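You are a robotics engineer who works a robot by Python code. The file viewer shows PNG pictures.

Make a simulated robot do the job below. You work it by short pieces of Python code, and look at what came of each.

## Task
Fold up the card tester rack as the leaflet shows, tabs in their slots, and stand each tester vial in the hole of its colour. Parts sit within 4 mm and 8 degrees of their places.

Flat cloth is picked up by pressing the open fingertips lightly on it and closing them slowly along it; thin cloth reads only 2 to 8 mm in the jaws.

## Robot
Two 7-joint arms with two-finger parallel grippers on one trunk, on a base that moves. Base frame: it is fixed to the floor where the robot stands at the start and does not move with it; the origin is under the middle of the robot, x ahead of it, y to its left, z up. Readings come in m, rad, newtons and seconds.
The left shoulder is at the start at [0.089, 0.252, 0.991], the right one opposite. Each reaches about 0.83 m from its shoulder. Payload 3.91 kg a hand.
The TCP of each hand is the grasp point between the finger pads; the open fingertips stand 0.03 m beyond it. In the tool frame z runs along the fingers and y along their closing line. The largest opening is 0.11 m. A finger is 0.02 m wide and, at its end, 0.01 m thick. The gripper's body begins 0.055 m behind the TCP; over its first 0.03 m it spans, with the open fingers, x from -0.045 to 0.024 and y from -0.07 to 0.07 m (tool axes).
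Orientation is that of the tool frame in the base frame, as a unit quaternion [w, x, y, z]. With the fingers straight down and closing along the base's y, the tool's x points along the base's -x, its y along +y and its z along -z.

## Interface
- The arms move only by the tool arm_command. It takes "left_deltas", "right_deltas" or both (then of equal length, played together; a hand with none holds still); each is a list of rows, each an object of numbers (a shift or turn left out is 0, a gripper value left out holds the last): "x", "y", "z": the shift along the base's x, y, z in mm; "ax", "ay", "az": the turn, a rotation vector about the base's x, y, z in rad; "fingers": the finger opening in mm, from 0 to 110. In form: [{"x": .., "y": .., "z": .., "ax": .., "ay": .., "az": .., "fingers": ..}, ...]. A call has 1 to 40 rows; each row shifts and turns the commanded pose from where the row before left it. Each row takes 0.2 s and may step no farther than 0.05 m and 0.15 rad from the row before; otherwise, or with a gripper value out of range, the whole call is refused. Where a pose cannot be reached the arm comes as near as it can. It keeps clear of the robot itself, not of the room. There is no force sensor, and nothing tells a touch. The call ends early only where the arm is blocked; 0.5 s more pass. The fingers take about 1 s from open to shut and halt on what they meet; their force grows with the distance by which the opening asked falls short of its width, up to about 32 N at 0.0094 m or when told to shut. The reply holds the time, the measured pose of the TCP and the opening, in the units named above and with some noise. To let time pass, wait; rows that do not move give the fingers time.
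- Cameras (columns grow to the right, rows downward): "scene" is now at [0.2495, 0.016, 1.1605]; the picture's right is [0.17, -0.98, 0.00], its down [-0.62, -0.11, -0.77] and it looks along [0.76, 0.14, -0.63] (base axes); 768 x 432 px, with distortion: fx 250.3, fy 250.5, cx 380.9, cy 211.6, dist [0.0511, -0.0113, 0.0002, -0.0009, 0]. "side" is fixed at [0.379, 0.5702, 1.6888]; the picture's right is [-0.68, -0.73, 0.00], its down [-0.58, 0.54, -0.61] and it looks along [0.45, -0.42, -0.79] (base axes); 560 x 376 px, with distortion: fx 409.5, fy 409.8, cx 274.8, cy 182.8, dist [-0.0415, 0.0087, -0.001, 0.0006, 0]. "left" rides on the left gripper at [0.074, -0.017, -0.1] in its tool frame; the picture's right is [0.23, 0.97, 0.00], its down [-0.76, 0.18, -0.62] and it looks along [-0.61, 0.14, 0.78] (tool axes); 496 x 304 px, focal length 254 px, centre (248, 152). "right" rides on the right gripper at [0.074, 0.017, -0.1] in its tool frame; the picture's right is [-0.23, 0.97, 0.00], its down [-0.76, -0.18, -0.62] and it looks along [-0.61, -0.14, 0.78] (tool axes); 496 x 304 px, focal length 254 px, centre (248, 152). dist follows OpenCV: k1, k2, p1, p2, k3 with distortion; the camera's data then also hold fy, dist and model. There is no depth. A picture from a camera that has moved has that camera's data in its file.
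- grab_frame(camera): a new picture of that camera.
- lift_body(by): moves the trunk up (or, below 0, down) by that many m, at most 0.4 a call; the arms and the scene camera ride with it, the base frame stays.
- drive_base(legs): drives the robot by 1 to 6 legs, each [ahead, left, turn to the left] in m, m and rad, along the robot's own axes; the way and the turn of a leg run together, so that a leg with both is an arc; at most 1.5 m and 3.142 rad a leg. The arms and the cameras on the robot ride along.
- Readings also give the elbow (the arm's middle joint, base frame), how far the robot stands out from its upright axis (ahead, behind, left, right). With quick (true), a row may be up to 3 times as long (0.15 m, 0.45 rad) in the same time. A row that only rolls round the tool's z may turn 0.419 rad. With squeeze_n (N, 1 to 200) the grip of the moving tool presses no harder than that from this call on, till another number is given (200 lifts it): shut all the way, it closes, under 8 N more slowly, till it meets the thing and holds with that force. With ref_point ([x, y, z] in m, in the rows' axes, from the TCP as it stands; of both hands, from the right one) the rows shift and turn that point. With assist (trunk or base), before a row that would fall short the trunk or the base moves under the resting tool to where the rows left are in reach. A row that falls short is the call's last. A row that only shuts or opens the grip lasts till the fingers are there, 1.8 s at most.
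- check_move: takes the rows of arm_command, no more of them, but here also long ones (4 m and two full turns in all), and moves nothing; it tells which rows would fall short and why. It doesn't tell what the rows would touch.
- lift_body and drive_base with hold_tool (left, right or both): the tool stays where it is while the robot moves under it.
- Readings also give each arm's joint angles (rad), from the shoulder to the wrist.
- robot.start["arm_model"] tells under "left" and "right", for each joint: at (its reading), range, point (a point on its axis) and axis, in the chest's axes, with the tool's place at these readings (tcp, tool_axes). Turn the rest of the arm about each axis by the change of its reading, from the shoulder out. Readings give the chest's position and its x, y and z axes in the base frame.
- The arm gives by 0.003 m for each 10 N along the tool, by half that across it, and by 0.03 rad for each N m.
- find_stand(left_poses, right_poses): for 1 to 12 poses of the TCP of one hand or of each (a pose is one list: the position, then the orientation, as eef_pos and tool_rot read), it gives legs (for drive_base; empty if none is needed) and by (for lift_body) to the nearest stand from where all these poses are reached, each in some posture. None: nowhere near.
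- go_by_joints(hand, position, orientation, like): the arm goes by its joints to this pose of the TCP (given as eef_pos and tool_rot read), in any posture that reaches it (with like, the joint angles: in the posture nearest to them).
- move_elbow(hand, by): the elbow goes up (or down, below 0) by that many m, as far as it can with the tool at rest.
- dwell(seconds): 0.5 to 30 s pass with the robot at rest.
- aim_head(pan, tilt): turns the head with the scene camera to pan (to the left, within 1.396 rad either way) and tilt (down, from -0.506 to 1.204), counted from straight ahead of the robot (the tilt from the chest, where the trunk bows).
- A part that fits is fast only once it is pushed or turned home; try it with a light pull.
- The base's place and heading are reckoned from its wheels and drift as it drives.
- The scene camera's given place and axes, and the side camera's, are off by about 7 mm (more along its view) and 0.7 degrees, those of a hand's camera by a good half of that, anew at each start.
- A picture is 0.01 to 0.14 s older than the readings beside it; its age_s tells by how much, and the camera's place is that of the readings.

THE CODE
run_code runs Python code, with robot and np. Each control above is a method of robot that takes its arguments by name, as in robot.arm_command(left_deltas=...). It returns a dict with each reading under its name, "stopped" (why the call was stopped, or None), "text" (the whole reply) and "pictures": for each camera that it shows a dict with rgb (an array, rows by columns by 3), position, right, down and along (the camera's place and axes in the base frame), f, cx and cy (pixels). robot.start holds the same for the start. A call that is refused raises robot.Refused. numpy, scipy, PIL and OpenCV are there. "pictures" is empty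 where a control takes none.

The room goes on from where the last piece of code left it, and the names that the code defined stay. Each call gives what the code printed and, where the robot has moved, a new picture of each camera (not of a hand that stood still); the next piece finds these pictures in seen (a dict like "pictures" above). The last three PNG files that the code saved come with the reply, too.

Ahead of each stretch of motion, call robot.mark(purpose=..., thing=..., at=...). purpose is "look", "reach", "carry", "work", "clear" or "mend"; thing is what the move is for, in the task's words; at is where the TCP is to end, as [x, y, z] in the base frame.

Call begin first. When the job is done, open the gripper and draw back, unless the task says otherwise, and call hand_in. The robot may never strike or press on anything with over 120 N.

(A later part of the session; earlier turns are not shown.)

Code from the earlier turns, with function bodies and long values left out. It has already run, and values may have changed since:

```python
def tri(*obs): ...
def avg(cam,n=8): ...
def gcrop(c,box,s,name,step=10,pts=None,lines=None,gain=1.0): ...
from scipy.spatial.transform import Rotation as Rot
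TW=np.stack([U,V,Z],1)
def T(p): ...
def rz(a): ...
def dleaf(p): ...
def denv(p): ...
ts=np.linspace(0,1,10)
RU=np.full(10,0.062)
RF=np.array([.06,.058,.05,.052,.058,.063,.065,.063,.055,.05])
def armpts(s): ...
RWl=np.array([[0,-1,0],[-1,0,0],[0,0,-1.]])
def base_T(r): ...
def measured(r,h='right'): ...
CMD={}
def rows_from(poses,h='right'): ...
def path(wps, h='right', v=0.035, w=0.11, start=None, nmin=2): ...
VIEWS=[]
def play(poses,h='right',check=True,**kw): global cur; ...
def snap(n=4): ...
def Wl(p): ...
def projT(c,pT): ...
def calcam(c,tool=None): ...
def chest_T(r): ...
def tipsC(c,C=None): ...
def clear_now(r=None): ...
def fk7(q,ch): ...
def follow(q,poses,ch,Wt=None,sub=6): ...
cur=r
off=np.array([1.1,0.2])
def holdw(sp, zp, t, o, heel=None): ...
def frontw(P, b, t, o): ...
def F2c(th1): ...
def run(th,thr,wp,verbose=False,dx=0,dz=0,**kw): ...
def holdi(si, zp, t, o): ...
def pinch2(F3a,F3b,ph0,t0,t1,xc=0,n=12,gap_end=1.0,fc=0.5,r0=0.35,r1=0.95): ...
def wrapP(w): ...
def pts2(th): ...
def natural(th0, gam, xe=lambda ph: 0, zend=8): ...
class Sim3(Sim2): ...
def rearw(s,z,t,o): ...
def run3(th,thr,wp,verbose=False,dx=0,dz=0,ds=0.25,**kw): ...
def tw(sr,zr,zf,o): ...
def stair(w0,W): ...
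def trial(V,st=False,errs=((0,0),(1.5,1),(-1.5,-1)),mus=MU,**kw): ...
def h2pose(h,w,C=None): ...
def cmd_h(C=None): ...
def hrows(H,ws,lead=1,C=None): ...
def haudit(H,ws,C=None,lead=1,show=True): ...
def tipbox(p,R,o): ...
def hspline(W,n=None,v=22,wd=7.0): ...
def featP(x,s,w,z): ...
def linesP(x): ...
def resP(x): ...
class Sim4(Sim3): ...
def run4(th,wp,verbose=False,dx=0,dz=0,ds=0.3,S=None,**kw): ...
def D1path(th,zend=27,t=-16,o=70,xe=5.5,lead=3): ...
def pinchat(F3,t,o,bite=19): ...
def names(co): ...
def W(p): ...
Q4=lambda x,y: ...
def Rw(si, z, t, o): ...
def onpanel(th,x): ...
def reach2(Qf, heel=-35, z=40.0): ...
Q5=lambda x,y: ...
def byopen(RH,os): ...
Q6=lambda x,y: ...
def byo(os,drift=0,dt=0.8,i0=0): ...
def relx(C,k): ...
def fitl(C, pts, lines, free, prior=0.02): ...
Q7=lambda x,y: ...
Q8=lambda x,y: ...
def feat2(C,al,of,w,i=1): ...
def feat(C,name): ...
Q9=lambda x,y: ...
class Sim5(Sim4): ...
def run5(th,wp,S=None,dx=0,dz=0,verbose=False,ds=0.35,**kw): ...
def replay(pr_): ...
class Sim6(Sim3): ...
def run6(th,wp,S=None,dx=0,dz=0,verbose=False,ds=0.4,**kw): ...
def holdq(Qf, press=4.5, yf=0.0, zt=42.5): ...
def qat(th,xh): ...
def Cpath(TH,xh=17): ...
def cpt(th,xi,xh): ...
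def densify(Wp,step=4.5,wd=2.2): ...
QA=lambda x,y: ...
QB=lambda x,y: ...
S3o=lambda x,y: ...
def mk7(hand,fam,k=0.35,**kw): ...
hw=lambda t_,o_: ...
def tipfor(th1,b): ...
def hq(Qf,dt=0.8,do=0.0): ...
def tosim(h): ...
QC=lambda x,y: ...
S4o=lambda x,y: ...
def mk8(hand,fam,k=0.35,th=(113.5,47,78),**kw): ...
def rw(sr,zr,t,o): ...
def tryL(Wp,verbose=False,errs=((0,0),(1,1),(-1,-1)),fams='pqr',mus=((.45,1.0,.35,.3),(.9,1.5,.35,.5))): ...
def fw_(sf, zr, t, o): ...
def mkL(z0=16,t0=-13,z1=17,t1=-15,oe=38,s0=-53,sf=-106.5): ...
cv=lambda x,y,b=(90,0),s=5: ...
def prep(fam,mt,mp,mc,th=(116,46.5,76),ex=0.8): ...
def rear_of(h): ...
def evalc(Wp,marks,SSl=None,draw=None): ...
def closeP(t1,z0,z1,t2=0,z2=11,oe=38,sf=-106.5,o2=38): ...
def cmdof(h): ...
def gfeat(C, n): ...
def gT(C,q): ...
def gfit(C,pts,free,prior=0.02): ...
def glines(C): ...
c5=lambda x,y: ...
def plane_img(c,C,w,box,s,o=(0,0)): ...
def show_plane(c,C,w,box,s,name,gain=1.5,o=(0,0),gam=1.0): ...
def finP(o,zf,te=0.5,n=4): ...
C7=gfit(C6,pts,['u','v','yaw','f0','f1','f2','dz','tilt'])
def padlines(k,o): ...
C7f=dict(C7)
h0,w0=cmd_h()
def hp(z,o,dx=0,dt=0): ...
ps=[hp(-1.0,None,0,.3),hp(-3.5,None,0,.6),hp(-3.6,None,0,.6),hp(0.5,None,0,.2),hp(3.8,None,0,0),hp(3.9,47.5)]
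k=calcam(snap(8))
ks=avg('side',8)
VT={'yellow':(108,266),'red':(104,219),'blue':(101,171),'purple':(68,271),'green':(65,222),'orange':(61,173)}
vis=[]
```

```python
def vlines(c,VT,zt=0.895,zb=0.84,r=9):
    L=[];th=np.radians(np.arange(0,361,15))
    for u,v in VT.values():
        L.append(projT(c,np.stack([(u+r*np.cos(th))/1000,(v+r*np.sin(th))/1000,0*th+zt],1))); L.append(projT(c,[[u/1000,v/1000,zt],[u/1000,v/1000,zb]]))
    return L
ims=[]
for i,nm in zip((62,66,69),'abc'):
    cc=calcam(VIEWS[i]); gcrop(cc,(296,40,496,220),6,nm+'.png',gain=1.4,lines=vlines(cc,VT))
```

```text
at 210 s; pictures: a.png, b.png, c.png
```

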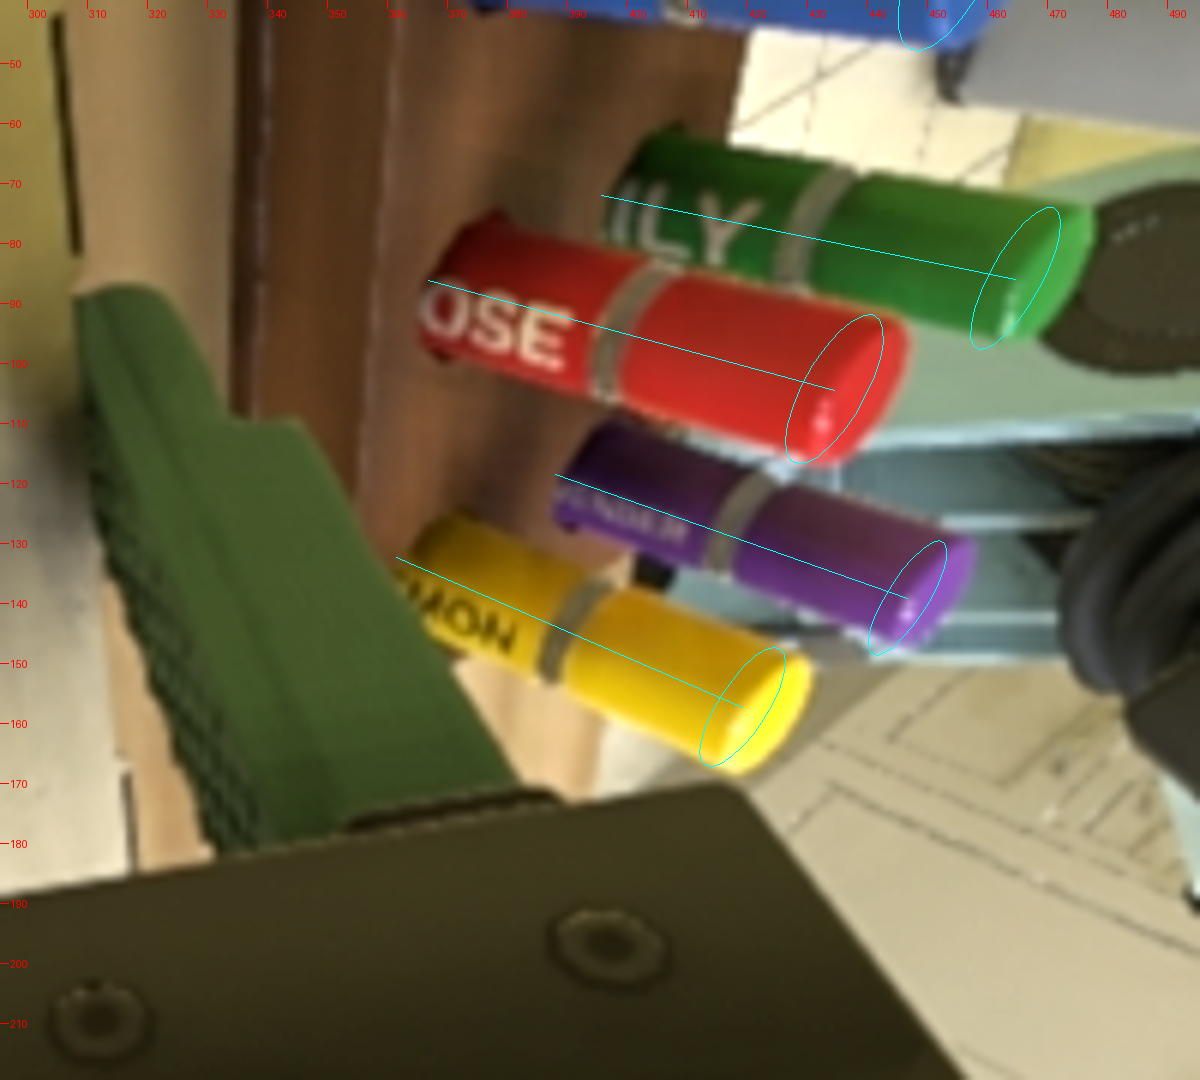

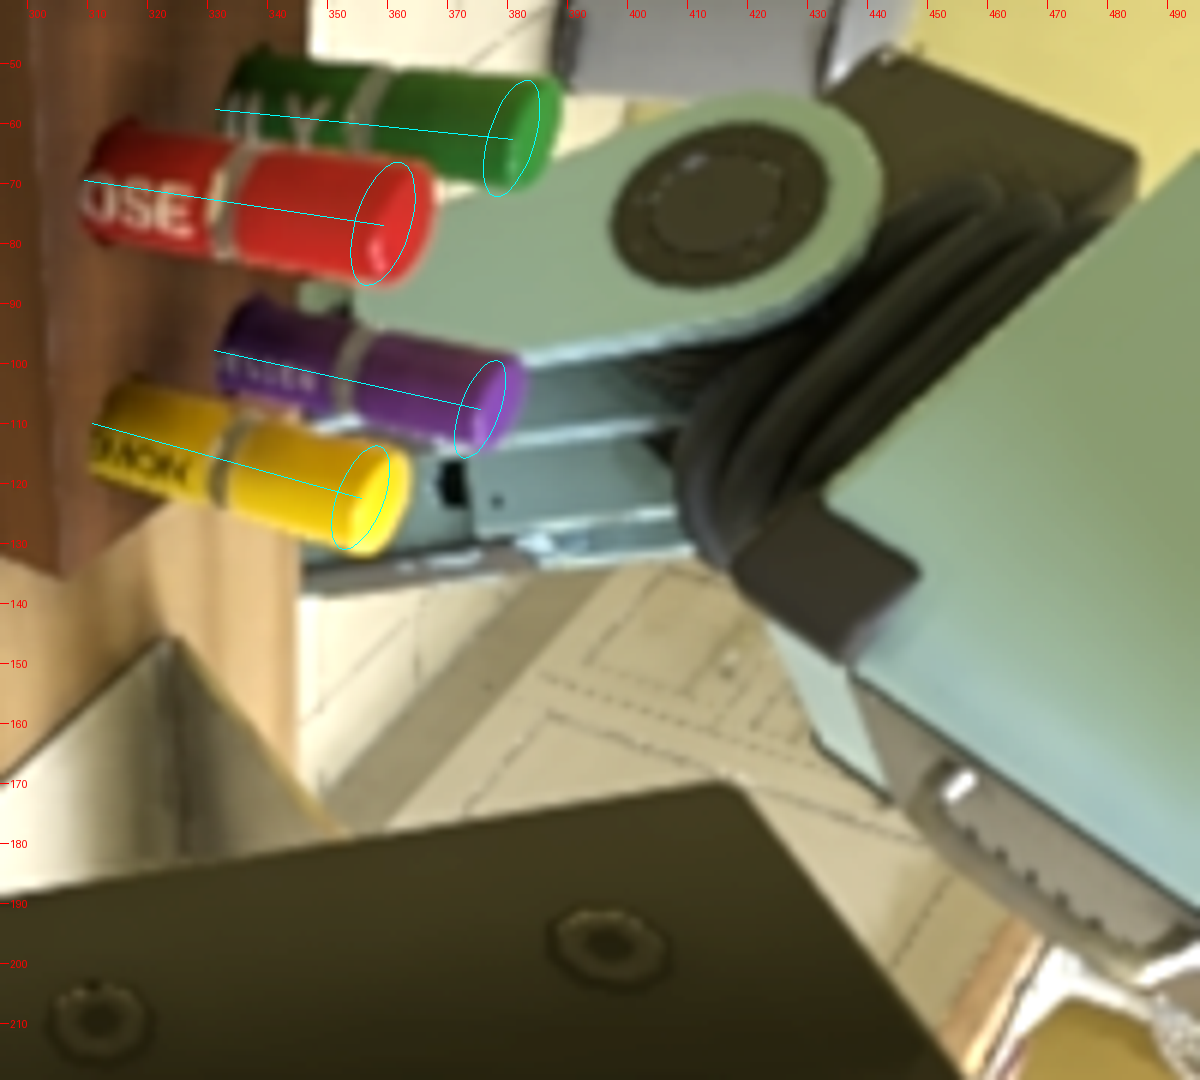

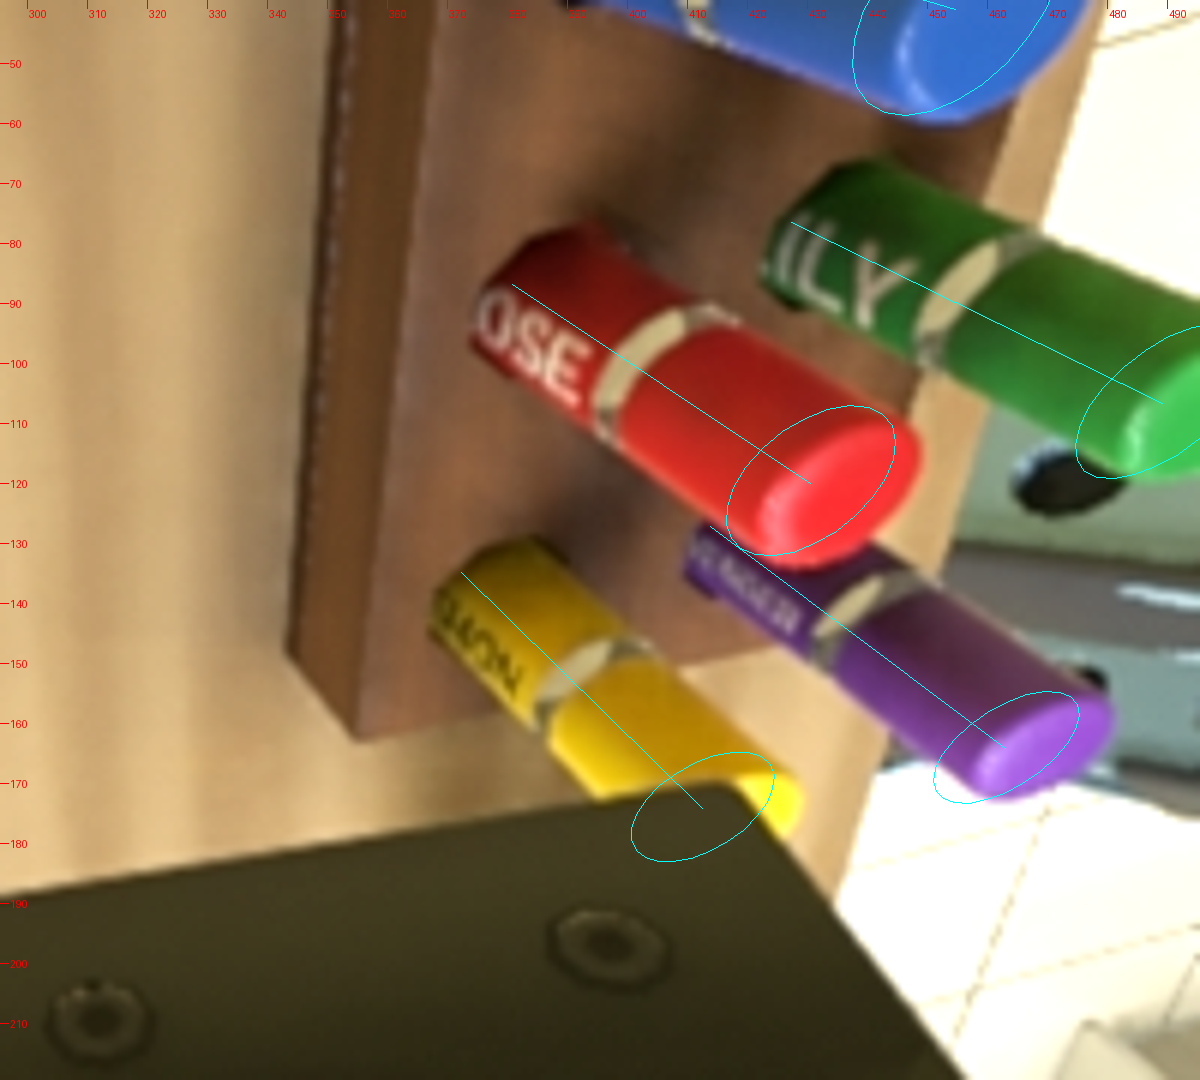

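```python
c6=lambda x,y:cv(x,y,(296,40),6)
V62,V66,V69=[calcam(VIEWS[i]) for i in (62,66,69)]
obs={'red':[(V62,*c6(862,392)),(V66,*c6(405,226)),(V69,*c6(842,494))],'purple':[(V62,*c6(934,592)),(V66,*c6(502,405)),(V69,*c6(1044,746))],
     'green':[(V62,*c6(1050,272)),(V66,*c6(533,133))],'yellow':[(V62,*c6(770,712)),(V66,*c6(384,503))]}
for n,o_ in obs.items():
    p,res=tri(*o_); print(n,np.round(T(p)*1000,1),res)
print(RU,RF,ts)
def hand_pts(p,R):
    P=[[x,y,z] for x in(-45,24) for y in np.linspace(-70,70,8) for z in(-55,-85)]+[[x,y,z] for x in(-50,40) for y in np.linspace(-70,70,8) for z in(-110,-140)]+[[x,y,z] for x in(60,95) for y in(-5,40) for z in(-90,-130)]
    return p+np.array(P)@R.T/1000
q0=np.array(cur['right_joint angles']); ch=chest_T(cur)
for ang in (0,-45,45,-90,90):
    R=rz(ang)@RWl; out=[]
    for n in ('purple','yellow','orange'):
        u,v=VT[n]; p=np.array([u/1000,v/1000,0.898+0.010])
        ps=path([(CMD['right'][0]+[0,0,0.08],CMD['right'][1]),(p+[0,0,0.07],R),(p,R)]); o_=follow(q0,ps,ch,sub=3)
        rows,end=rows_from(ps); txt=robot.check_move(right_deltas=rows)['text']
        print(ang,n,'cam dir',np.round(R[:2,0],2),'arm',round(min(x[2] for x in o_)*1000),'hand-leaf',round(dleaf(hand_pts(p,R)).min()*1000),'q',np.round(o_[-1][0],2),'el',np.round(o_[-1][1]*1000),txt[:60])
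print([j['range'] for j in robot.start['arm_model']['right']['joints']] if 'joints' in robot.start['arm_model']['right'] else robot.start['arm_model']['right'].keys())
```

```text
red [101.9 219.7 897.1] [0.2, 0.2, 0.1]
purple [ 64.1 271.3 896.5] [0.1, 0.5, 0.5]
green [ 62.9 221.4 897.4] [0.2, 0.2]
yellow [101.  271.1 895.3] [0.0, 0.0]
[0.062 0.062 0.062 0.062 0.062 0.062 0.062 0.062 0.062 0.062] [0.06  0.058 0.05  0.052 0.058 0.063 0.065 0.063 0.055 0.05 ] [0.     0.1111 0.2222 0.3333 0.4444 0.5556 0.6667 0.7778 0.8889 1.    ]
0 purple cam dir [ 0. -1.] arm 89 hand-leaf 35 q [ 0.21  2.37 -1.35  2.35  0.02  0.01  0.82] el [  43.  293. 1405.] every row is in reach
0 yellow cam dir [ 0. -1.] arm 81 hand-leaf 34 q [ 0.13  2.37 -1.25  2.23  0.04  0.11  0.87] el [  58.  306. 1400.] every row is in reach
0 orange cam dir [ 0. -1.] arm 90 hand-leaf 133 q [ 0.43  2.32 -1.66  2.11 -0.    0.21  0.62] el [   7.  248. 1393.] every row is in reach
-45 purple cam dir [-0.71 -0.71] arm 90 hand-leaf 62 q [ 0.21  2.37 -1.35  2.35  0.38  0.01  1.25] el [  44.  294. 1405.] every row is in reach
-45 yellow cam dir [-0.71 -0.71] arm 81 hand-leaf 40 q [ 0.08  2.38 -1.23  2.23  0.39  0.12  1.32] el [  65.  315. 1400.] every row is in reach
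-45 orange cam dir [-0.71 -0.71] arm 90 hand-leaf 132 q [ 0.34  2.31 -1.63  2.11  0.34  0.22  1.09] el [  23.  260. 1392.] every row is in reach
45 purple cam dir [ 0.71 -0.71] arm 90 hand-leaf 48 q [ 0.22  2.37 -1.35  2.35 -0.33  0.01  0.38] el [  42.  293. 1405.] every row is in reach
45 yellow cam dir [ 0.71 -0.71] arm 81 hand-leaf 19 q [ 0.18  2.36 -1.26  2.23 -0.31  0.12  0.43] el [  51.  297. 1400.] every row is in reach
45 orange cam dir [ 0.71 -0.71] arm 90 hand-leaf 113 q [ 0.52  2.32 -1.69  2.11 -0.34  0.22  0.15] el [  -9.  237. 1392.] every row is in reach
-90 purple cam dir [-1. -0.] arm 89 hand-leaf 31 q [ 0.2   2.38 -1.35  2.35  0.74  0.02  1.68] el [  45.  296. 1405.] right hand would fall short: row 19, 20 (row 19: joint 2, 7 
-90 yellow cam dir [-1. -0.] arm 81 hand-leaf 15 q [ 0.02  2.4  -1.22  2.23  0.75  0.15  1.77] el [  75.  328. 1399.] every row is in reach
-90 orange cam dir [-1. -0.] arm 89 hand-leaf 113 q [ 0.22  2.31 -1.6   2.11  0.69  0.26  1.56] el [  43.  275. 1389.] every row is in reach
90 purple cam dir [ 1. -0.] arm 89 hand-leaf 49 q [ 0.22  2.37 -1.35  2.35 -0.68  0.02 -0.05] el [  41.  291. 1405.] every row is in reach
90 yellow cam dir [ 1. -0.] arm 81 hand-leaf 19 q [ 0.24  2.35 -1.28  2.23 -0.66  0.14 -0.02] el [  43.  286. 1399.] every row is in reach
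90 orange cam dir [ 1. -0.] arm 89 hand-leaf 120 q [ 0.63  2.33 -1.72  2.11 -0.67  0.26 -0.33] el [ -28.  224. 1389.] every row is in reach
dict_keys(['at', 'range', 'point', 'axis', 'slides', 'tcp', 'tool_axes'])
at 210 s; pictures: scene, side
```

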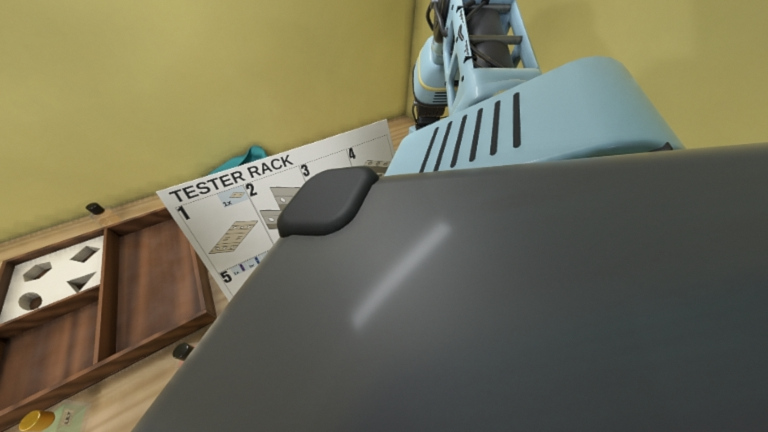

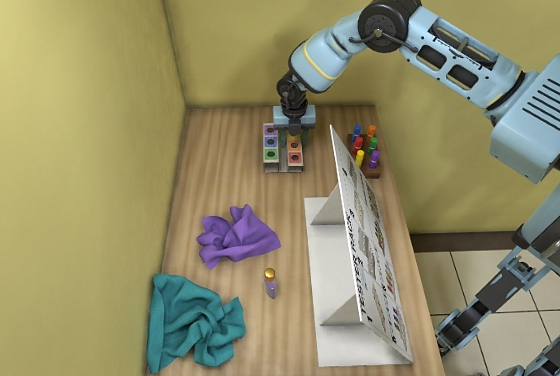

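```python
print(np.round(robot.start['arm_model']['right']['range'],2))
VT={'yellow':(102.5,270),'red':(101.9,219.7),'blue':(100,171),'purple':(64.1,271.3),'green':(62.9,221.4),'orange':(60,173)}
HOLE={'purple':('b',-45.8),'blue':('b',0),'green':('b',45.8),'yellow':('f',-45.8),'orange':('f',0),'red':('f',45.8)}
CR8=dict(C7f); CR8.update(u=361.6,v=192.4,yaw=0.3,f=[88,92,90])
def holeT(C,n): sd,w=HOLE[n]; return gT(C,gfeat(C,(sd,1,20,.9,w)))[0]
for n in HOLE: print(n,np.round(holeT(CR8,n)*1000,1))
for ang in (0,-40,40):
    R=rz(ang)@RWl
    for n in ('purple','green','yellow'):
        u,v=VT[n]; p=np.array([u/1000,v/1000,0.897+0.010]); hT=holeT(CR8,n); pe=np.array([hT[0],hT[1],0.907])
        ps1=path([(CMD['right'][0]+[0,0,0.08],CMD['right'][1]),(p+[0,0,0.05],R),(p,R)],v=0.049,w=0.14)
        ps2=path([(p+[0,0,0.082],R),(pe+[0,0,0.082],R),(pe,R)],v=0.045,start=(p,R))
        ps=ps1+ps2; o_=follow(q0,ps,ch,sub=3); qq=np.array([x[0] for x in o_])
        rows,end=rows_from(ps); txt=robot.check_move(right_deltas=rows[:40])['text']
        print(ang,n,len(rows),'arm',round(min(x[2] for x in o_)*1000),'hand-leaf',round(min(dleaf(hand_pts(a,b)).min() for a,b,_ in ps)*1000),'qmin',np.round(qq.min(0),2),'qmax',np.round(qq.max(0),2),txt[:200])
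```

```text
[[-1.15  2.97]
 [-0.4   2.57]
 [-2.57  2.57]
 [ 0.03  2.51]
 [-2.86  2.86]
 [-2.01  2.01]
 [-3.    3.  ]]
purple [341.8 146.5 864.8]
blue [341.6 192.3 864.8]
green [341.3 238.1 864.8]
yellow [276.5 146.2 848.7]
orange [276.3 192.  848.7]
red [276.1 237.8 848.7]
0 purple 24 arm 92 hand-leaf 35 qmin [-0.36  2.01 -1.4   1.   -0.02 -0.    0.81] qmax [ 0.28  2.66 -0.77  2.41  0.05  1.    1.01] every row is in reach
0 green 23 arm 66 hand-leaf 68 qmin [-0.41  2.07 -1.53  1.3  -0.02  0.1   0.71] qmax [ 0.35  2.61 -0.75  2.29  0.1   0.85  1.08] right hand would fall short: row 13 (row 13: joint 2 at its end (1 is at the shoulder); short by 0.014 m and 0.0 rad; another posture of the arm reaches the last pose; with assist the robot looks for 
0 yellow 22 arm 82 hand-leaf 30 qmin [-0.2   2.07 -1.31  1.35 -0.02  0.09  0.87] qmax [ 0.22  2.63 -0.94  2.3   0.05  0.82  0.98] every row is in reach
-40 purple 25 arm 91 hand-leaf 63 qmin [-0.54  2.07 -1.4   1.   -0.02 -0.    0.96] qmax [ 0.22  2.67 -0.83  2.41  0.35  1.02  1.55] every row is in reach
-40 green 24 arm 61 hand-leaf 39 qmin [-0.54  2.07 -1.53  1.3  -0.02  0.11  0.96] qmax [ 0.29  2.61 -0.81  2.29  0.39  0.88  1.6 ] right hand would fall short: row 14 (row 14: joint 2 at its end (1 is at the shoulder); short by 0.015 m and 0.0 rad; another posture of the arm reaches the last pose; with assist the robot looks for 
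-40 yellow 23 arm 82 hand-leaf 42 qmin [-0.26  2.07 -1.31  1.35 -0.02  0.09  0.96] qmax [ 0.13  2.65 -0.94  2.3   0.35  0.84  1.44] every row is in reach
40 purple 25 arm 91 hand-leaf 34 qmin [-0.2   1.92 -1.4   1.   -0.34  0.    0.41] qmax [ 0.36  2.65 -0.74  2.41  0.01  1.02  0.98] every row is in reach
40 green 24 arm 70 hand-leaf 43 qmin [-0.27  2.07 -1.54  1.3  -0.3   0.11  0.29] qmax [ 0.44  2.61 -0.69  2.29  0.01  0.86  0.98] right hand would fall short: row 14 (row 14: joint 2 at its end (1 is at the shoulder); short by 0.013 m and 0.0 rad; another posture of the arm reaches the last pose; with assist the robot looks for 
40 yellow 23 arm 82 hand-leaf 17 qmin [-0.2   2.04 -1.31  1.35 -0.29  0.09  0.4 ] qmax [ 0.31  2.61 -0.94  2.3   0.01  0.84  0.98] every row is in reach
at 210 s; pictures: scene, side
```

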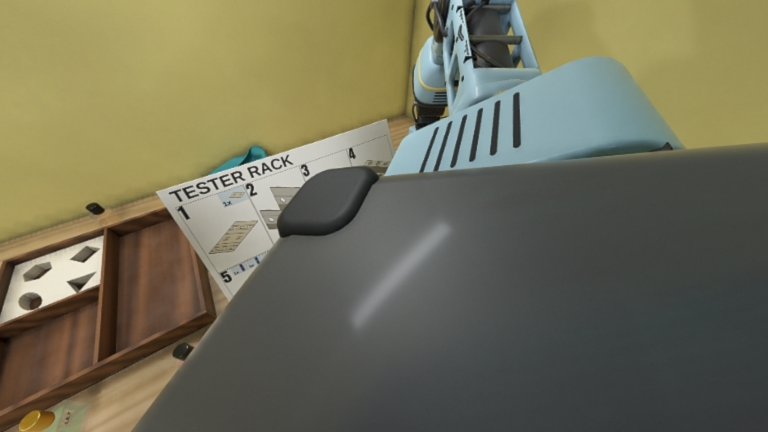

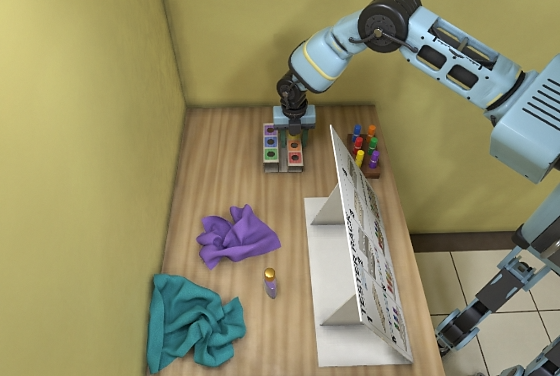

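```python
RNG=np.array(robot.start['arm_model']['right']['range'])
def followL(q,poses,ch,sub=3,mg=0.03):
    q=np.array(q,float); out=[]; p0,R0_,_,_=fk7(q,ch); U,_,Vt=np.linalg.svd(R0_); R0_=U@Vt
    for p1,R1,*_ in poses:
        for j in range(1,sub+1):
            pt=p0+(p1-p0)*j/sub; Rt=Rot.from_rotvec(Rot.from_matrix(R1@R0_.T).as_rotvec()*j/sub).as_matrix()@R0_
            for it in range(4):
                p,R,P_,A_=fk7(q,ch); J=np.concatenate([np.cross(A_,p-P_),A_],1).T; e=np.concatenate([pt-p,Rot.from_matrix(Rt@R.T).as_rotvec()])
                fr=np.ones(7,bool); dq=np.zeros(7)
                for _ in range(3):
                    Jf=J[:,fr]; dq[fr]=Jf.T@np.linalg.solve(Jf@Jf.T+2e-5*np.eye(6),e-J[:,~fr]@dq[~fr]); qn=np.clip(q+dq,RNG[:,0]+mg,RNG[:,1]-mg); bad=fr&(np.abs(qn-q-dq)>1e-9)
                    if not bad.any(): break
                    dq[bad]=(qn-q)[bad]; fr&=~bad
                q=q+dq
        p0,R0_=p1,R1; p,R,P_,A_=fk7(q,ch)
        s=dict(el=P_[3][None],sh=P_[1],wr=p-0.19*R[:,2]); Q,rad=armpts(s); out.append((q.copy(),P_[3],float((denv(Q)-rad).min()),np.linalg.norm(p-p1)))
    return out
R=rz(-40)@RWl
for n in ('purple','green','orange','blue'):
    u,v=VT[n]; p=np.array([u/1000,v/1000,0.907])
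    ps1=path([(CMD['right'][0]+[0,0,0.08],CMD['right'][1]),(p+[0,0,0.05],R),(p,R)],v=0.049,w=0.14)
    ps2=[[p+[0,0,z],R,None] for z in (0.015,0.03,0.045,0.06,0.07,0.082)]
    o_=followL(q0,ps1+ps2,ch); print(n)
    for oo in o_[len(ps1)-1:]: print('   ',np.round(oo[0],2),np.round(oo[1]*1000),round(oo[2]*1000),round(oo[3]*1000,1))
    rows,end=rows_from(ps1+ps2); print(robot.check_move(right_deltas=rows)['text'])
print(cur['text'])
```

```text
purple
    [ 0.22  2.37 -1.36  2.36 -0.2  -0.    1.73] [  42.  291. 1404.] 109 0.0
    [ 0.24  2.42 -1.37  2.37 -0.2   0.04  1.73] [  31.  298. 1418.] 116 0.0
    [ 0.27  2.47 -1.38  2.39 -0.2   0.08  1.72] [  20.  305. 1431.] 122 0.0
    [ 0.29  2.53 -1.39  2.4  -0.2   0.13  1.72] [   9.  312. 1443.] 129 0.0
    [ 0.65  2.54 -1.45  2.4  -1.15  0.39  2.61] [ -66.  254. 1437.] 136 0.0
    [ 1.03  2.54 -1.49  2.41 -1.36  0.73  2.76] [-134.  199. 1393.] 137 0.0
    [ 1.69  2.54 -1.57  2.41 -1.54  1.33  2.82] [-205.  140. 1252.] 78 0.6
every row is in reach
green
    [ 0.29  2.34 -1.51  2.24  0.31  0.11  1.11] [  30.  274. 1400.] 140 0.0
    [ 0.28  2.39 -1.51  2.25  0.31  0.14  1.11] [  25.  284. 1412.] 145 0.0
    [ 0.27  2.44 -1.52  2.27  0.31  0.18  1.12] [  20.  295. 1424.] 151 0.0
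    [ 0.27  2.49 -1.52  2.27  0.31  0.23  1.12] [  15.  306. 1435.] 157 0.0
    [ 0.35  2.54 -1.53  2.28 -0.01  0.26  1.43] [  -8.  301. 1446.] 162 0.9
    [ 0.93  2.54 -1.59  2.27 -1.3   0.59  2.59] [-119.  211. 1406.] 149 16.2
    [-1.05  2.54 -1.36  2.45 -1.24 -1.23  2.97] [ 185.  459. 1222.] 83 73.2
right hand would fall short: row 17 (row 17: joint 2 at its end (1 is at the shoulder); short by 0.014 m and 0.0 rad; another posture of the arm reaches the last pose; with assist the robot looks for a place from which the rows are in reach)
orange
    [ 0.35  2.31 -1.64  2.11  0.31  0.21  1.03] [  21.  258. 1391.] 123 0.0
    [ 0.34  2.35 -1.64  2.12  0.31  0.25  1.03] [  18.  267. 1403.] 123 0.0
    [ 0.33  2.4  -1.64  2.13  0.31  0.28  1.04] [  14.  276. 1414.] 123 0.0
    [ 0.32  2.44 -1.64  2.14  0.3   0.32  1.04] [  10.  286. 1425.] 123 0.0
    [ 0.3   2.49 -1.64  2.15  0.3   0.36  1.05] [   6.  296. 1435.] 123 0.0
    [ 0.3   2.52 -1.64  2.15  0.3   0.38  1.05] [   3.  303. 1441.] 123 0.0
    [ 0.05  2.54 -1.63  2.15  0.76  0.53  0.64] [  49.  348. 1433.] 123 0.0
every row is in reach
blue
    [ 0.23  2.29 -1.51  2.01  0.32  0.29  1.11] [  45.  272. 1384.] 121 0.0
    [ 0.23  2.33 -1.52  2.02  0.32  0.32  1.12] [  41.  280. 1395.] 121 0.0
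    [ 0.22  2.37 -1.52  2.03  0.32  0.35  1.12] [  37.  288. 1406.] 121 0.0
    [ 0.22  2.42 -1.53  2.04  0.32  0.39  1.12] [  33.  297. 1416.] 121 0.0
    [ 0.22  2.46 -1.53  2.05  0.31  0.42  1.13] [  29.  306. 1426.] 121 0.0
    [ 0.21  2.48 -1.54  2.05  0.31  0.45  1.13] [  25.  312. 1432.] 121 0.0
    [ 0.21  2.52 -1.54  2.05  0.31  0.48  1.13] [  22.  319. 1439.] 121 0.0
every row is in reach
time_s: 209.9
left_eef_pos: [0.0954, 0.2385, 1.2837]
left_tool_rot: [0.001, -0.697, 0.717, 0.0]
left_opening: 0.1099
left_joint angles: [2.368, 0.421, -1.26, 1.592, -1.122, 2.016, -1.801]
left_elbow: [-0.168, 0.1592, 1.3273]
right_eef_pos: [0.9387, -0.0152, 0.8559]
right_tool_rot: [0.013, 0.938, -0.348, -0.004]
right_opening: 0.0477
right_joint angles: [-0.251, 2.035, -0.892, 1.344, -0.038, 0.621, 0.998]
right_elbow: [0.7486, -0.0633, 1.2832]
right joints allow a turn about the tool's z of: [2.618, -4.538]
trunk travel left (down, up): [-0.45, 0.064]
robot x, y, heading: [0.1869, -0.1838, 1.539]
stands out: [0.465, 0.28, 0.435, 0.818]
chest position: [0.1875, -0.1565, 1.1968]
chest axes: [[0.0276, 0.9332, -0.3583], [-0.9996, 0.0296, 0.0001], [0.0107, 0.3582, 0.9336]]
head pan, tilt: [-1.25, 0.852]
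at 210 s; pictures: scene, side
```

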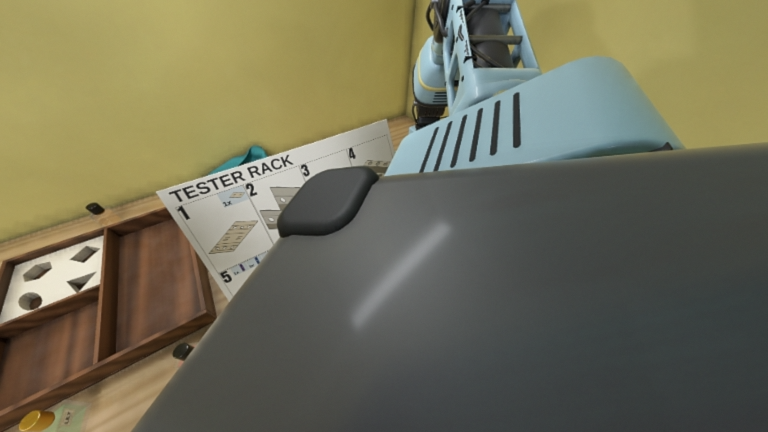

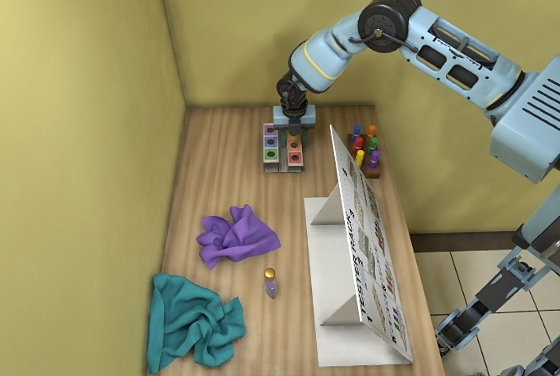

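```python
print(robot.start['chest position'],robot.start['chest axes'],robot.start['trunk travel left (down, up)'])
x,y,hd=cur['robot x, y, heading']; d=np.array(cur['chest position'])-[x,y,0]; print('chest in own frame',np.round([d[0]*np.cos(hd)+d[1]*np.sin(hd),-d[0]*np.sin(hd)+d[1]*np.cos(hd),d[2]],4))
for n,v in list(globals().items()):
    if isinstance(v,dict) and 'chest position' in v:
        x,y,hd=v['robot x, y, heading']; d=np.array(v['chest position'])-[x,y,0]; print(n,v['time_s'],np.round([d[0]*np.cos(hd)+d[1]*np.sin(hd),d[2]],4),np.round(np.degrees(np.arcsin(-v['chest axes'][0][2])),1))
for by in (0.04,0.06):
  ch2=(ch[0]+np.array([0,0,by]),ch[1])
  for ang in (0,-40):
    R=rz(ang)@RWl
    for n in ('purple','green','blue'):
        u,v=VT[n]; p=np.array([u/1000,v/1000,0.907]); hT=holeT(CR8,n); pe=np.array([hT[0],hT[1],0.907])
        st=(CMD['right'][0]+[0,0,by],CMD['right'][1])
        ps1=path([(st[0]+[0,0,0.04],st[1]),(p+[0,0,0.05],R),(p,R)],v=0.049,w=0.14,start=st)
        ps2=path([(p+[0,0,0.082],R),(pe+[0,0,0.082],R),(pe,R)],v=0.045,start=(p,R))
        o_=followL(q0,ps1+ps2,ch2); qq=np.array([x[0] for x in o_])
        print(by,ang,n,'arm',round(min(x[2] for x in o_)*1000),'qmin',np.round(qq.min(0),2),'qmax',np.round(qq.max(0),2),'step',np.round(np.abs(np.diff(qq,axis=0)).max(0),2))
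```

```text
[0.0736, -0.0015, 1.0016] [[0.8068, 0.0, -0.5908], [0.0, 1.0, 0.0], [0.5908, 0.0, 0.8068]] [-0.25, 0.264]
chest in own frame [0.0273 0.0003 1.1968]
r 209.9 [0.0273 1.1968] 21.0
cur 209.9 [0.0273 1.1968] 21.0
0.04 0 purple arm 96 qmin [-0.52  1.93 -1.39  0.94 -0.07 -0.09  0.82] qmax [ 0.26  2.52 -0.59  2.39  0.05  0.94  1.03] step [0.12 0.12 0.13 0.27 0.03 0.18 0.04]
0.04 0 green arm 71 qmin [-0.53  2.07 -1.53  1.25 -0.02  0.02  0.71] qmax [ 0.34  2.48 -0.64  2.27  0.09  0.78  1.09] step [0.13 0.12 0.14 0.25 0.03 0.16 0.08]
0.04 0 blue arm 93 qmin [-0.51  2.05 -1.54  1.12 -0.02  0.2   0.67] qmax [ 0.33  2.4  -0.64  2.04  0.07  0.85  1.06] step [0.16 0.1  0.18 0.23 0.03 0.14 0.1 ]
0.04 -40 purple arm 97 qmin [-0.69  2.02 -1.38  0.94 -0.02 -0.1   0.97] qmax [ 0.22  2.53 -0.67  2.39  0.35  0.96  1.57] step [0.12 0.13 0.12 0.26 0.07 0.15 0.07]
0.04 -40 green arm 66 qmin [-0.65  2.07 -1.52  1.25 -0.02  0.02  0.97] qmax [ 0.31  2.48 -0.71  2.27  0.38  0.81  1.6 ] step [0.14 0.12 0.13 0.22 0.07 0.13 0.1 ]
0.04 -40 blue arm 86 qmin [-0.64  2.07 -1.52  1.12 -0.02  0.21  0.97] qmax [ 0.23  2.41 -0.71  2.04  0.34  0.87  1.59] step [0.15 0.1  0.14 0.21 0.06 0.12 0.11]
0.06 0 purple arm 96 qmin [-0.64  1.9  -1.38  0.9  -0.1  -0.13  0.82] qmax [ 0.24  2.45 -0.46  2.38  0.04  0.92  1.04] step [0.15 0.12 0.16 0.27 0.04 0.19 0.04]
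0.06 0 green arm 73 qmin [-0.6   2.07 -1.53  1.22 -0.02 -0.02  0.71] qmax [ 0.34  2.41 -0.57  2.26  0.09  0.75  1.1 ] step [0.14 0.12 0.15 0.24 0.03 0.17 0.08]
0.06 0 blue arm 95 qmin [-0.59  2.02 -1.54  1.08 -0.02  0.17  0.66] qmax [ 0.33  2.35 -0.55  2.03  0.06  0.83  1.07] step [0.16 0.1  0.18 0.23 0.03 0.15 0.11]
0.06 -40 purple arm 97 qmin [-0.79  1.99 -1.37  0.9  -0.02 -0.14  0.97] qmax [ 0.22  2.45 -0.57  2.38  0.35  0.93  1.58] step [0.14 0.12 0.14 0.26 0.07 0.16 0.07]
0.06 -40 green arm 68 qmin [-0.71  2.07 -1.52  1.22 -0.02 -0.02  0.97] qmax [ 0.33  2.42 -0.65  2.26  0.38  0.78  1.61] step [0.15 0.12 0.14 0.21 0.07 0.14 0.11]
0.06 -40 blue arm 88 qmin [-0.72  2.07 -1.52  1.08 -0.02  0.18  0.97] qmax [ 0.24  2.35 -0.63  2.03  0.34  0.84  1.6 ] step [0.16 0.1  0.15 0.22 0.06 0.13 0.12]
at 210 s; pictures: none, as the robot has not moved
```

```python
chp=(ch[0]+np.array([-0.019,-0.016,0.05]),ch[1]@Rot.from_rotvec([0,-np.radians(8),0]).as_matrix())
RV=rz(-52)@RWl
for n in HOLE:
    u,v=VT[n]; p=np.array([u/1000,v/1000,0.905]); hT=holeT(CR8,n); pe=np.array([hT[0],hT[1],0.905]); st=(CMD['right'][0]+[0,0,0.095],CMD['right'][1])
    ps1=path([(p+[0,0,0.05],RV),(p,RV)],v=0.049,w=0.14,start=st); ps2=path([(p+[0,0,0.082],RV),(pe+[0,0,0.082],RV),(pe,RV)],v=0.045,start=(p,RV))
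    o_=followL(q0,ps1+ps2,chp); qq=np.array([x[0] for x in o_])
    print(n,'arm',round(min(x[2] for x in o_)*1000),'hand-leaf',round(min(dleaf(hand_pts(a,b)).min() for a,b,_ in ps1+ps2)*1000),'qmin',np.round(qq.min(0),2),'qmax',np.round(qq.max(0),2))
p0,R0_,o0=CMD['right']
ps=[[p0+[0.0002*i,0,z],R0_,None] for i,z in enumerate((0.008,0.022,0.038,0.048))]
robot.mark(purpose='clear',thing='card rack',at=Wl(p0+[0,0,0.098]))
r=play(ps)
k=calcam(snap(6)); ks=avg('side',6)
gcrop(k,(30,0,330,220),5,'a.png',gain=1.4,lines=[projT(k,l) for l in glines(CR8)])
```

```text
purple arm 97 hand-leaf 55 qmin [-1.02  2.05 -1.27  0.84 -0.04 -0.11  1.07] qmax [ 0.    2.49 -0.55  2.37  0.4   0.98  1.8 ]
blue arm 82 hand-leaf 84 qmin [-0.93  2.14 -1.43  1.03 -0.04  0.19  1.06] qmax [ 0.01  2.38 -0.61  2.03  0.38  0.89  1.83]
green arm 62 hand-leaf 38 qmin [-0.92  2.15 -1.41  1.16 -0.04 -0.    1.06] qmax [ 0.07  2.44 -0.63  2.26  0.43  0.83  1.84]
yellow arm 81 hand-leaf 36 qmin [-0.64  2.07 -1.17  1.24 -0.04 -0.    1.08] qmax [-0.1   2.49 -0.83  2.26  0.39  0.77  1.7 ]
orange arm 85 hand-leaf 79 qmin [-0.67  2.14 -1.54  1.38 -0.04  0.11  1.06] qmax [ 0.16  2.4  -0.8   2.14  0.39  0.71  1.71]
red arm 54 hand-leaf 36 qmin [-0.69  2.14 -1.31  1.43 -0.04  0.09  1.07] qmax [-0.04  2.44 -0.75  2.15  0.41  0.65  1.74]
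t 211.1 stop None cmd [276.5 168.2 904.1] err mm [-0.2  3.8  0.4] rot err [-0.0004  0.0035  0.0018] open 47.7 / 47.5
   elbow [0.1069 0.294  1.3203] q [-0.14  2.14 -1.01  1.4  -0.    0.68  0.97] chest [-0.3219  0.647   1.1969] base [  -0.3427    0.6296 2380.0094]
   EXTRA ["right joints allow a turn about the tool's z of: [2.618, -4.538]"]
at 211 s; pictures: scene, right, side, a.png
```

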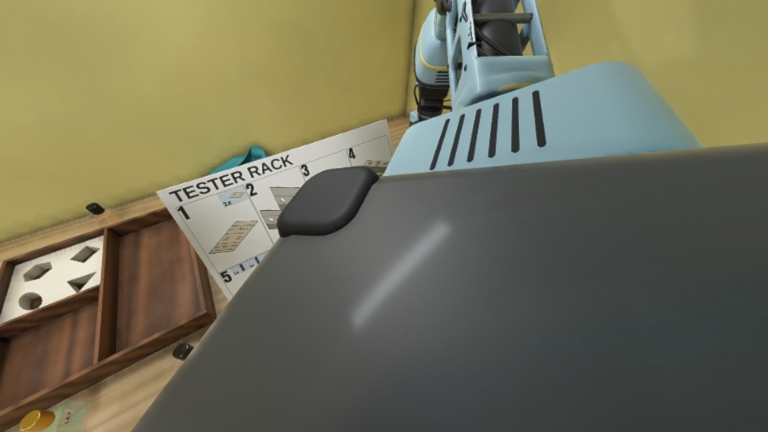

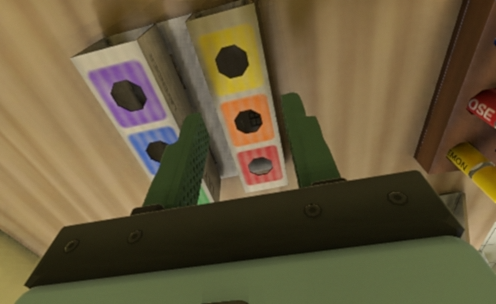

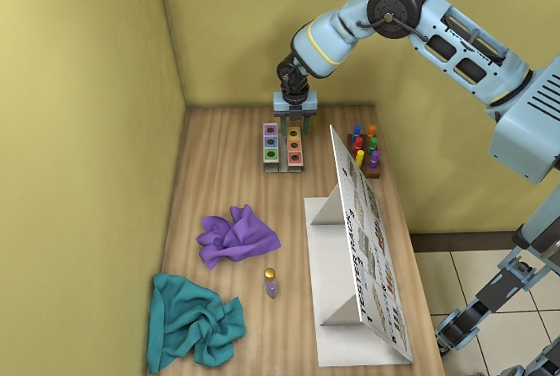

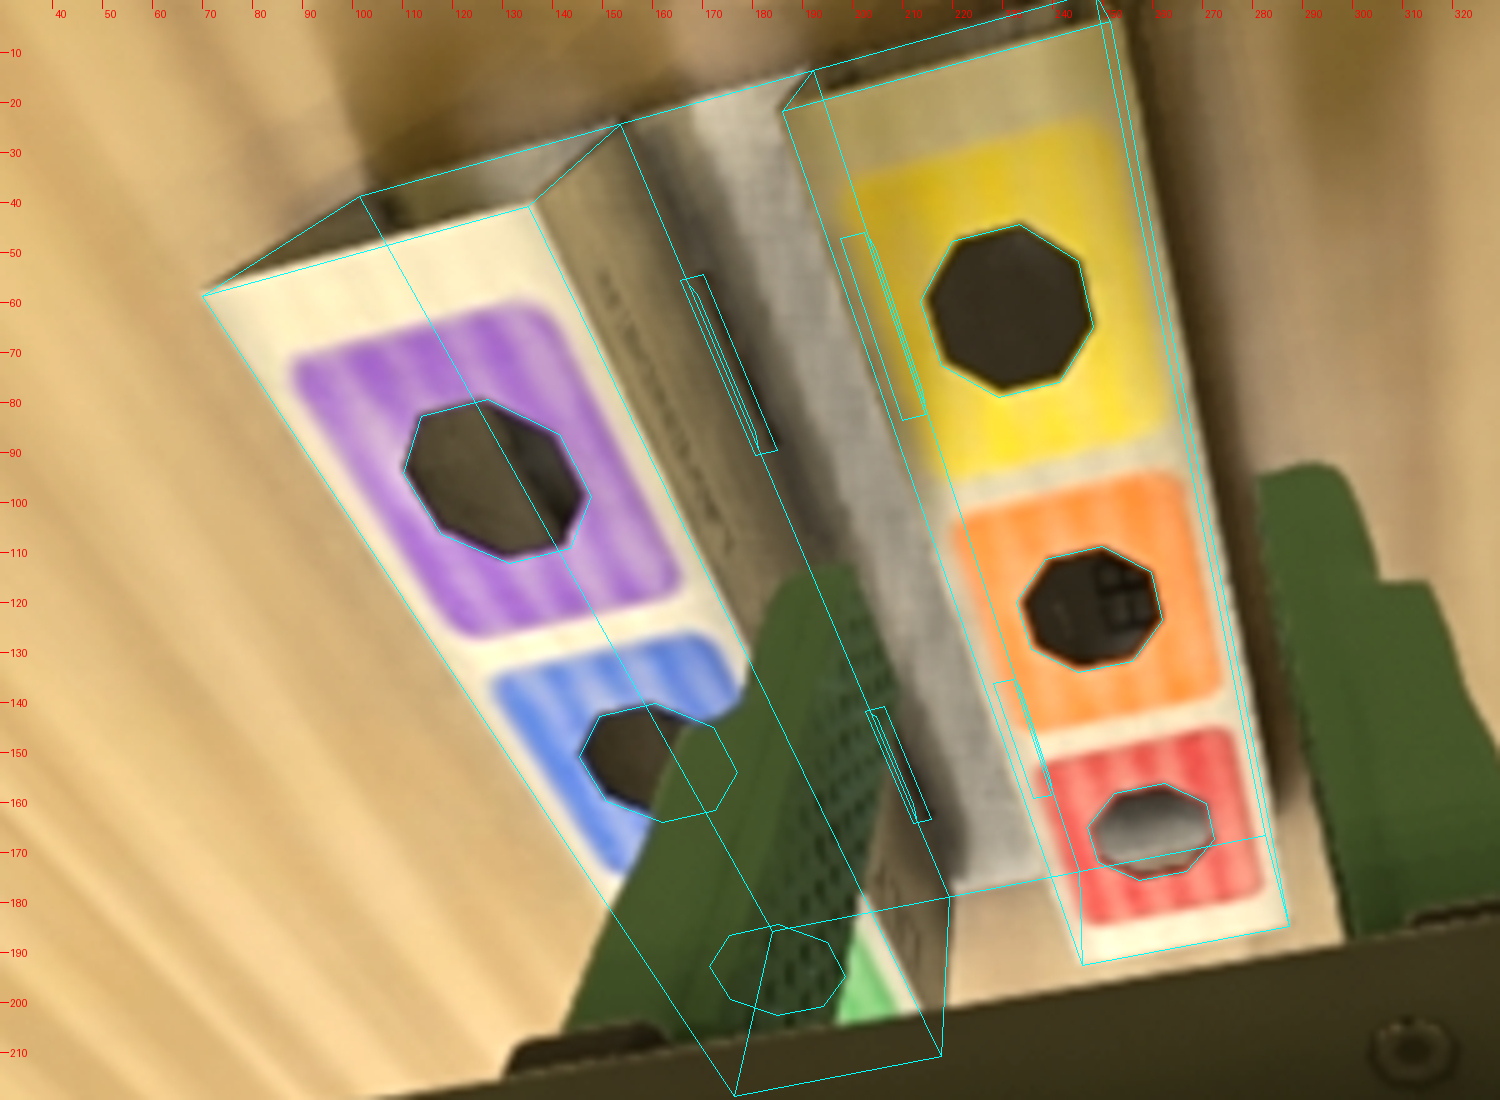

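```python
ang=np.arctan2(TW[1,0],TW[0,0]); print(np.round(base_T(cur),4))
before=measured(cur)
r=robot.lift_body(by=0.05); cur=r
print(r['text'])
p,R=measured(r); print('moved',np.round((p-before[0])*1000,1),np.round(Rot.from_matrix(R@before[1].T).as_rotvec(),4),'clear',clear_now())
k=calcam(snap(6)); ks=avg('side',6)
gcrop(k,(30,0,496,220),3.2,'a.png',gain=1.3,lines=[projT(k,l) for l in glines(CR8)]+vlines(k,VT,0.897))
```

```text
[-0.3427  0.6296 39.0782]
time_s: 212.3
left_eef_pos: [0.096, 0.2401, 1.3328]
left_tool_rot: [0.0, -0.696, 0.718, 0.0]
left_opening: 0.1099
left_joint angles: [2.169, 0.389, -1.297, 1.487, -1.19, 2.011, -1.908]
left_elbow: [-0.1592, 0.13, 1.3828]
right_eef_pos: [0.9374, -0.0154, 0.9543]
right_tool_rot: [0.014, 0.938, -0.347, -0.005]
right_opening: 0.0477
right_joint angles: [-0.367, 2.101, -0.873, 1.337, -0.129, 0.707, 1.112]
right_elbow: [0.7393, -0.092, 1.3646]
trunk travel left (down, up): [-0.5, 0.014]
robot x, y, heading: [0.1869, -0.1837, 1.539]
stands out: [0.469, 0.28, 0.426, 0.818]
chest position: [0.1863, -0.1884, 1.2515]
chest axes: [[0.0291, 0.9821, -0.1862], [-0.9996, 0.0297, 0.0001], [0.0057, 0.1861, 0.9825]]
head pan, tilt: [-1.248, 0.852]
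moved [-0.3  0.4 49.8] [0. 0. 0.] clear 0.123
at 212 s; pictures: scene, right, left, side, a.png
```

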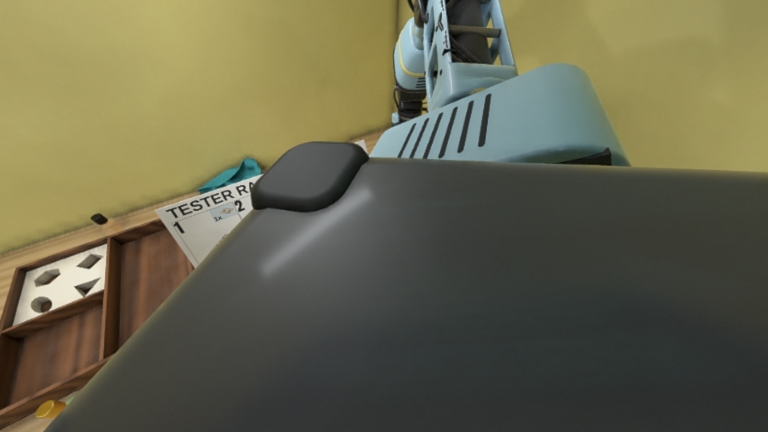

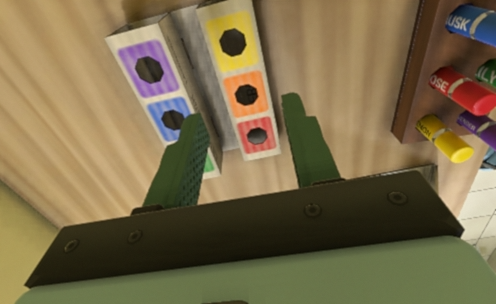

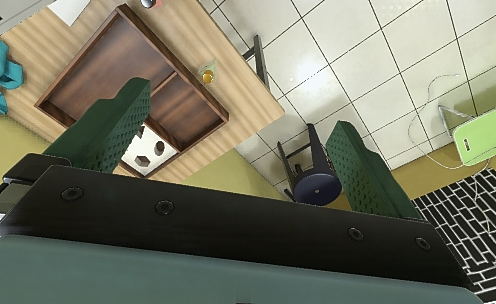

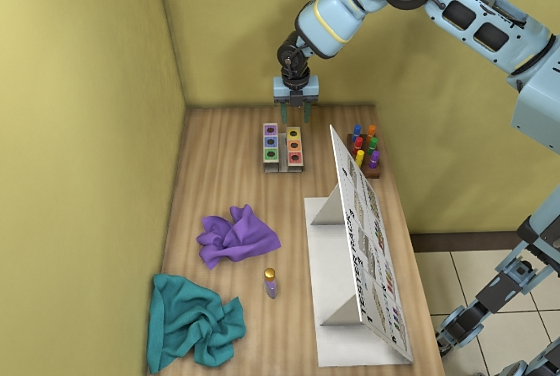

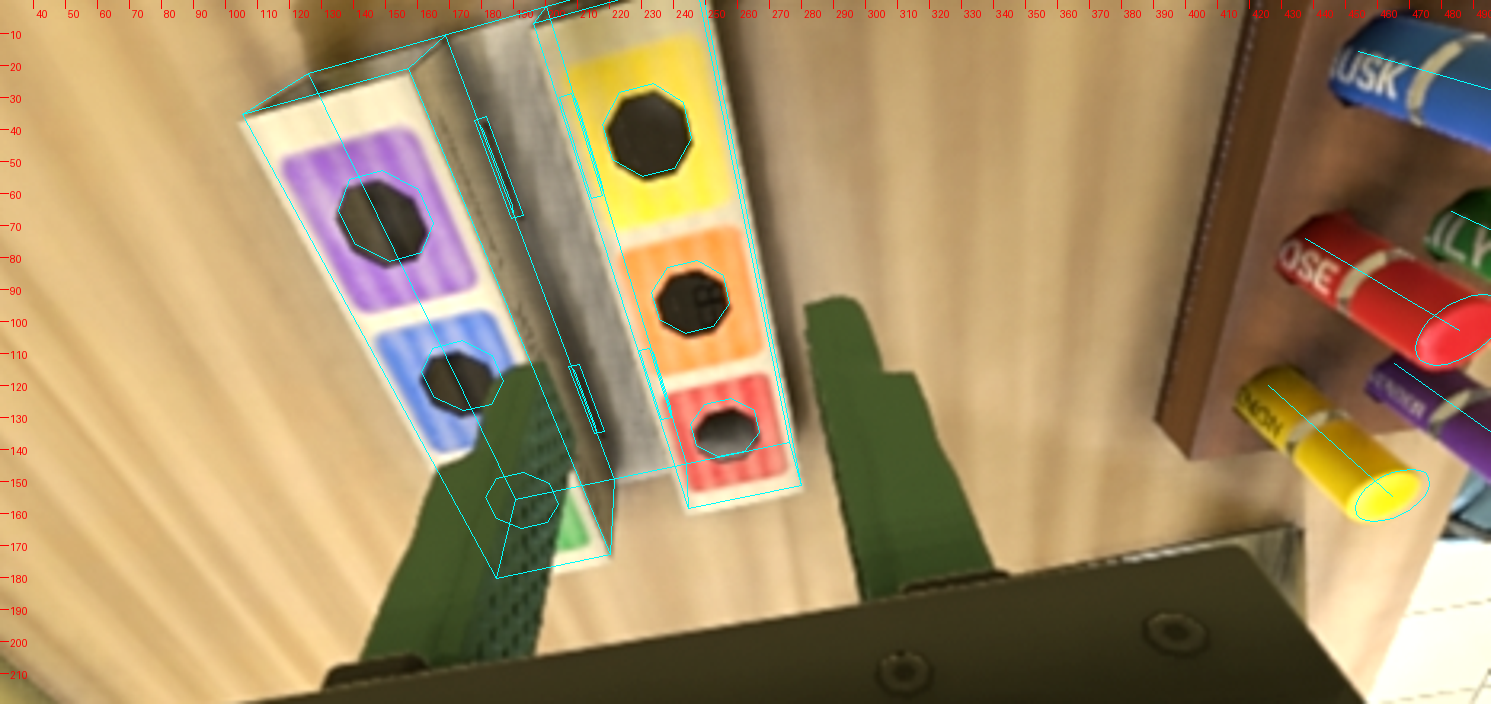

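```python
CMD['right']=[CMD['right'][0]+np.array([0,0,0.05]),CMD['right'][1],CMD['right'][2]]
ERR=np.array([0.0,0.0035,0.0005])   # measured minus commanded
ZG=0.905
def audit(ps):
    o_=followL(cur['right_joint angles'],ps,chest_T(cur)); qq=np.array([x[0] for x in o_])
    print('rows',len(ps),'arm',round(min(x[2] for x in o_)*1000),'hand-leaf',round(min(dleaf(hand_pts(a,b)).min() for a,b,_ in ps)*1000),'qmin',np.round(qq.min(0),2),'qmax',np.round(qq.max(0),2),'step',np.round(np.abs(np.diff(np.vstack([cur['right_joint angles'],qq]),axis=0)).max(0),2))
def vpos(n,z): return np.array([VT[n][0]/1000,VT[n][1]/1000,z])
ps=path([(np.array([0.16,0.225,0.962]),rz(-30)@RWl),(vpos('purple',ZG+0.040)-ERR,RV)],v=0.042,w=0.14); ps[2][2]=36.0
audit(ps)
robot.mark(purpose='reach',thing='purple tester vial',at=Wl(vpos('purple',ZG)))
r=play(ps)
k=calcam(snap(6)); ks=avg('side',6)
gcrop(k,(90,0,390,220),5,'a.png',gain=1.3,lines=vlines(k,VT,0.897))
```

```text
rows 9 arm 104 hand-leaf 69 qmin [-0.34  2.12 -1.21  1.39 -0.11 -0.02  1.14] qmax [-0.08  2.35 -0.91  2.31  0.29  0.67  1.54] step [0.04 0.06 0.06 0.16 0.06 0.11 0.08]
t 214.7 stop None cmd [ 64.1 267.8 944.5] err mm [-0.2  5.1 -0.8] rot err [ 0.0002  0.002  -0.0031] open 35.9 / 36.0
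   elbow [0.0447 0.2831 1.4422] q [-0.09  2.32 -1.19  2.31  0.31 -0.03  1.54] chest [-0.3478  0.6284  1.2511] base [-0.3427  0.6296 39.0782]
   EXTRA ["right joints allow a turn about the tool's z of: [2.618, -6.283]"]
at 215 s; pictures: scene, right, side, a.png
```

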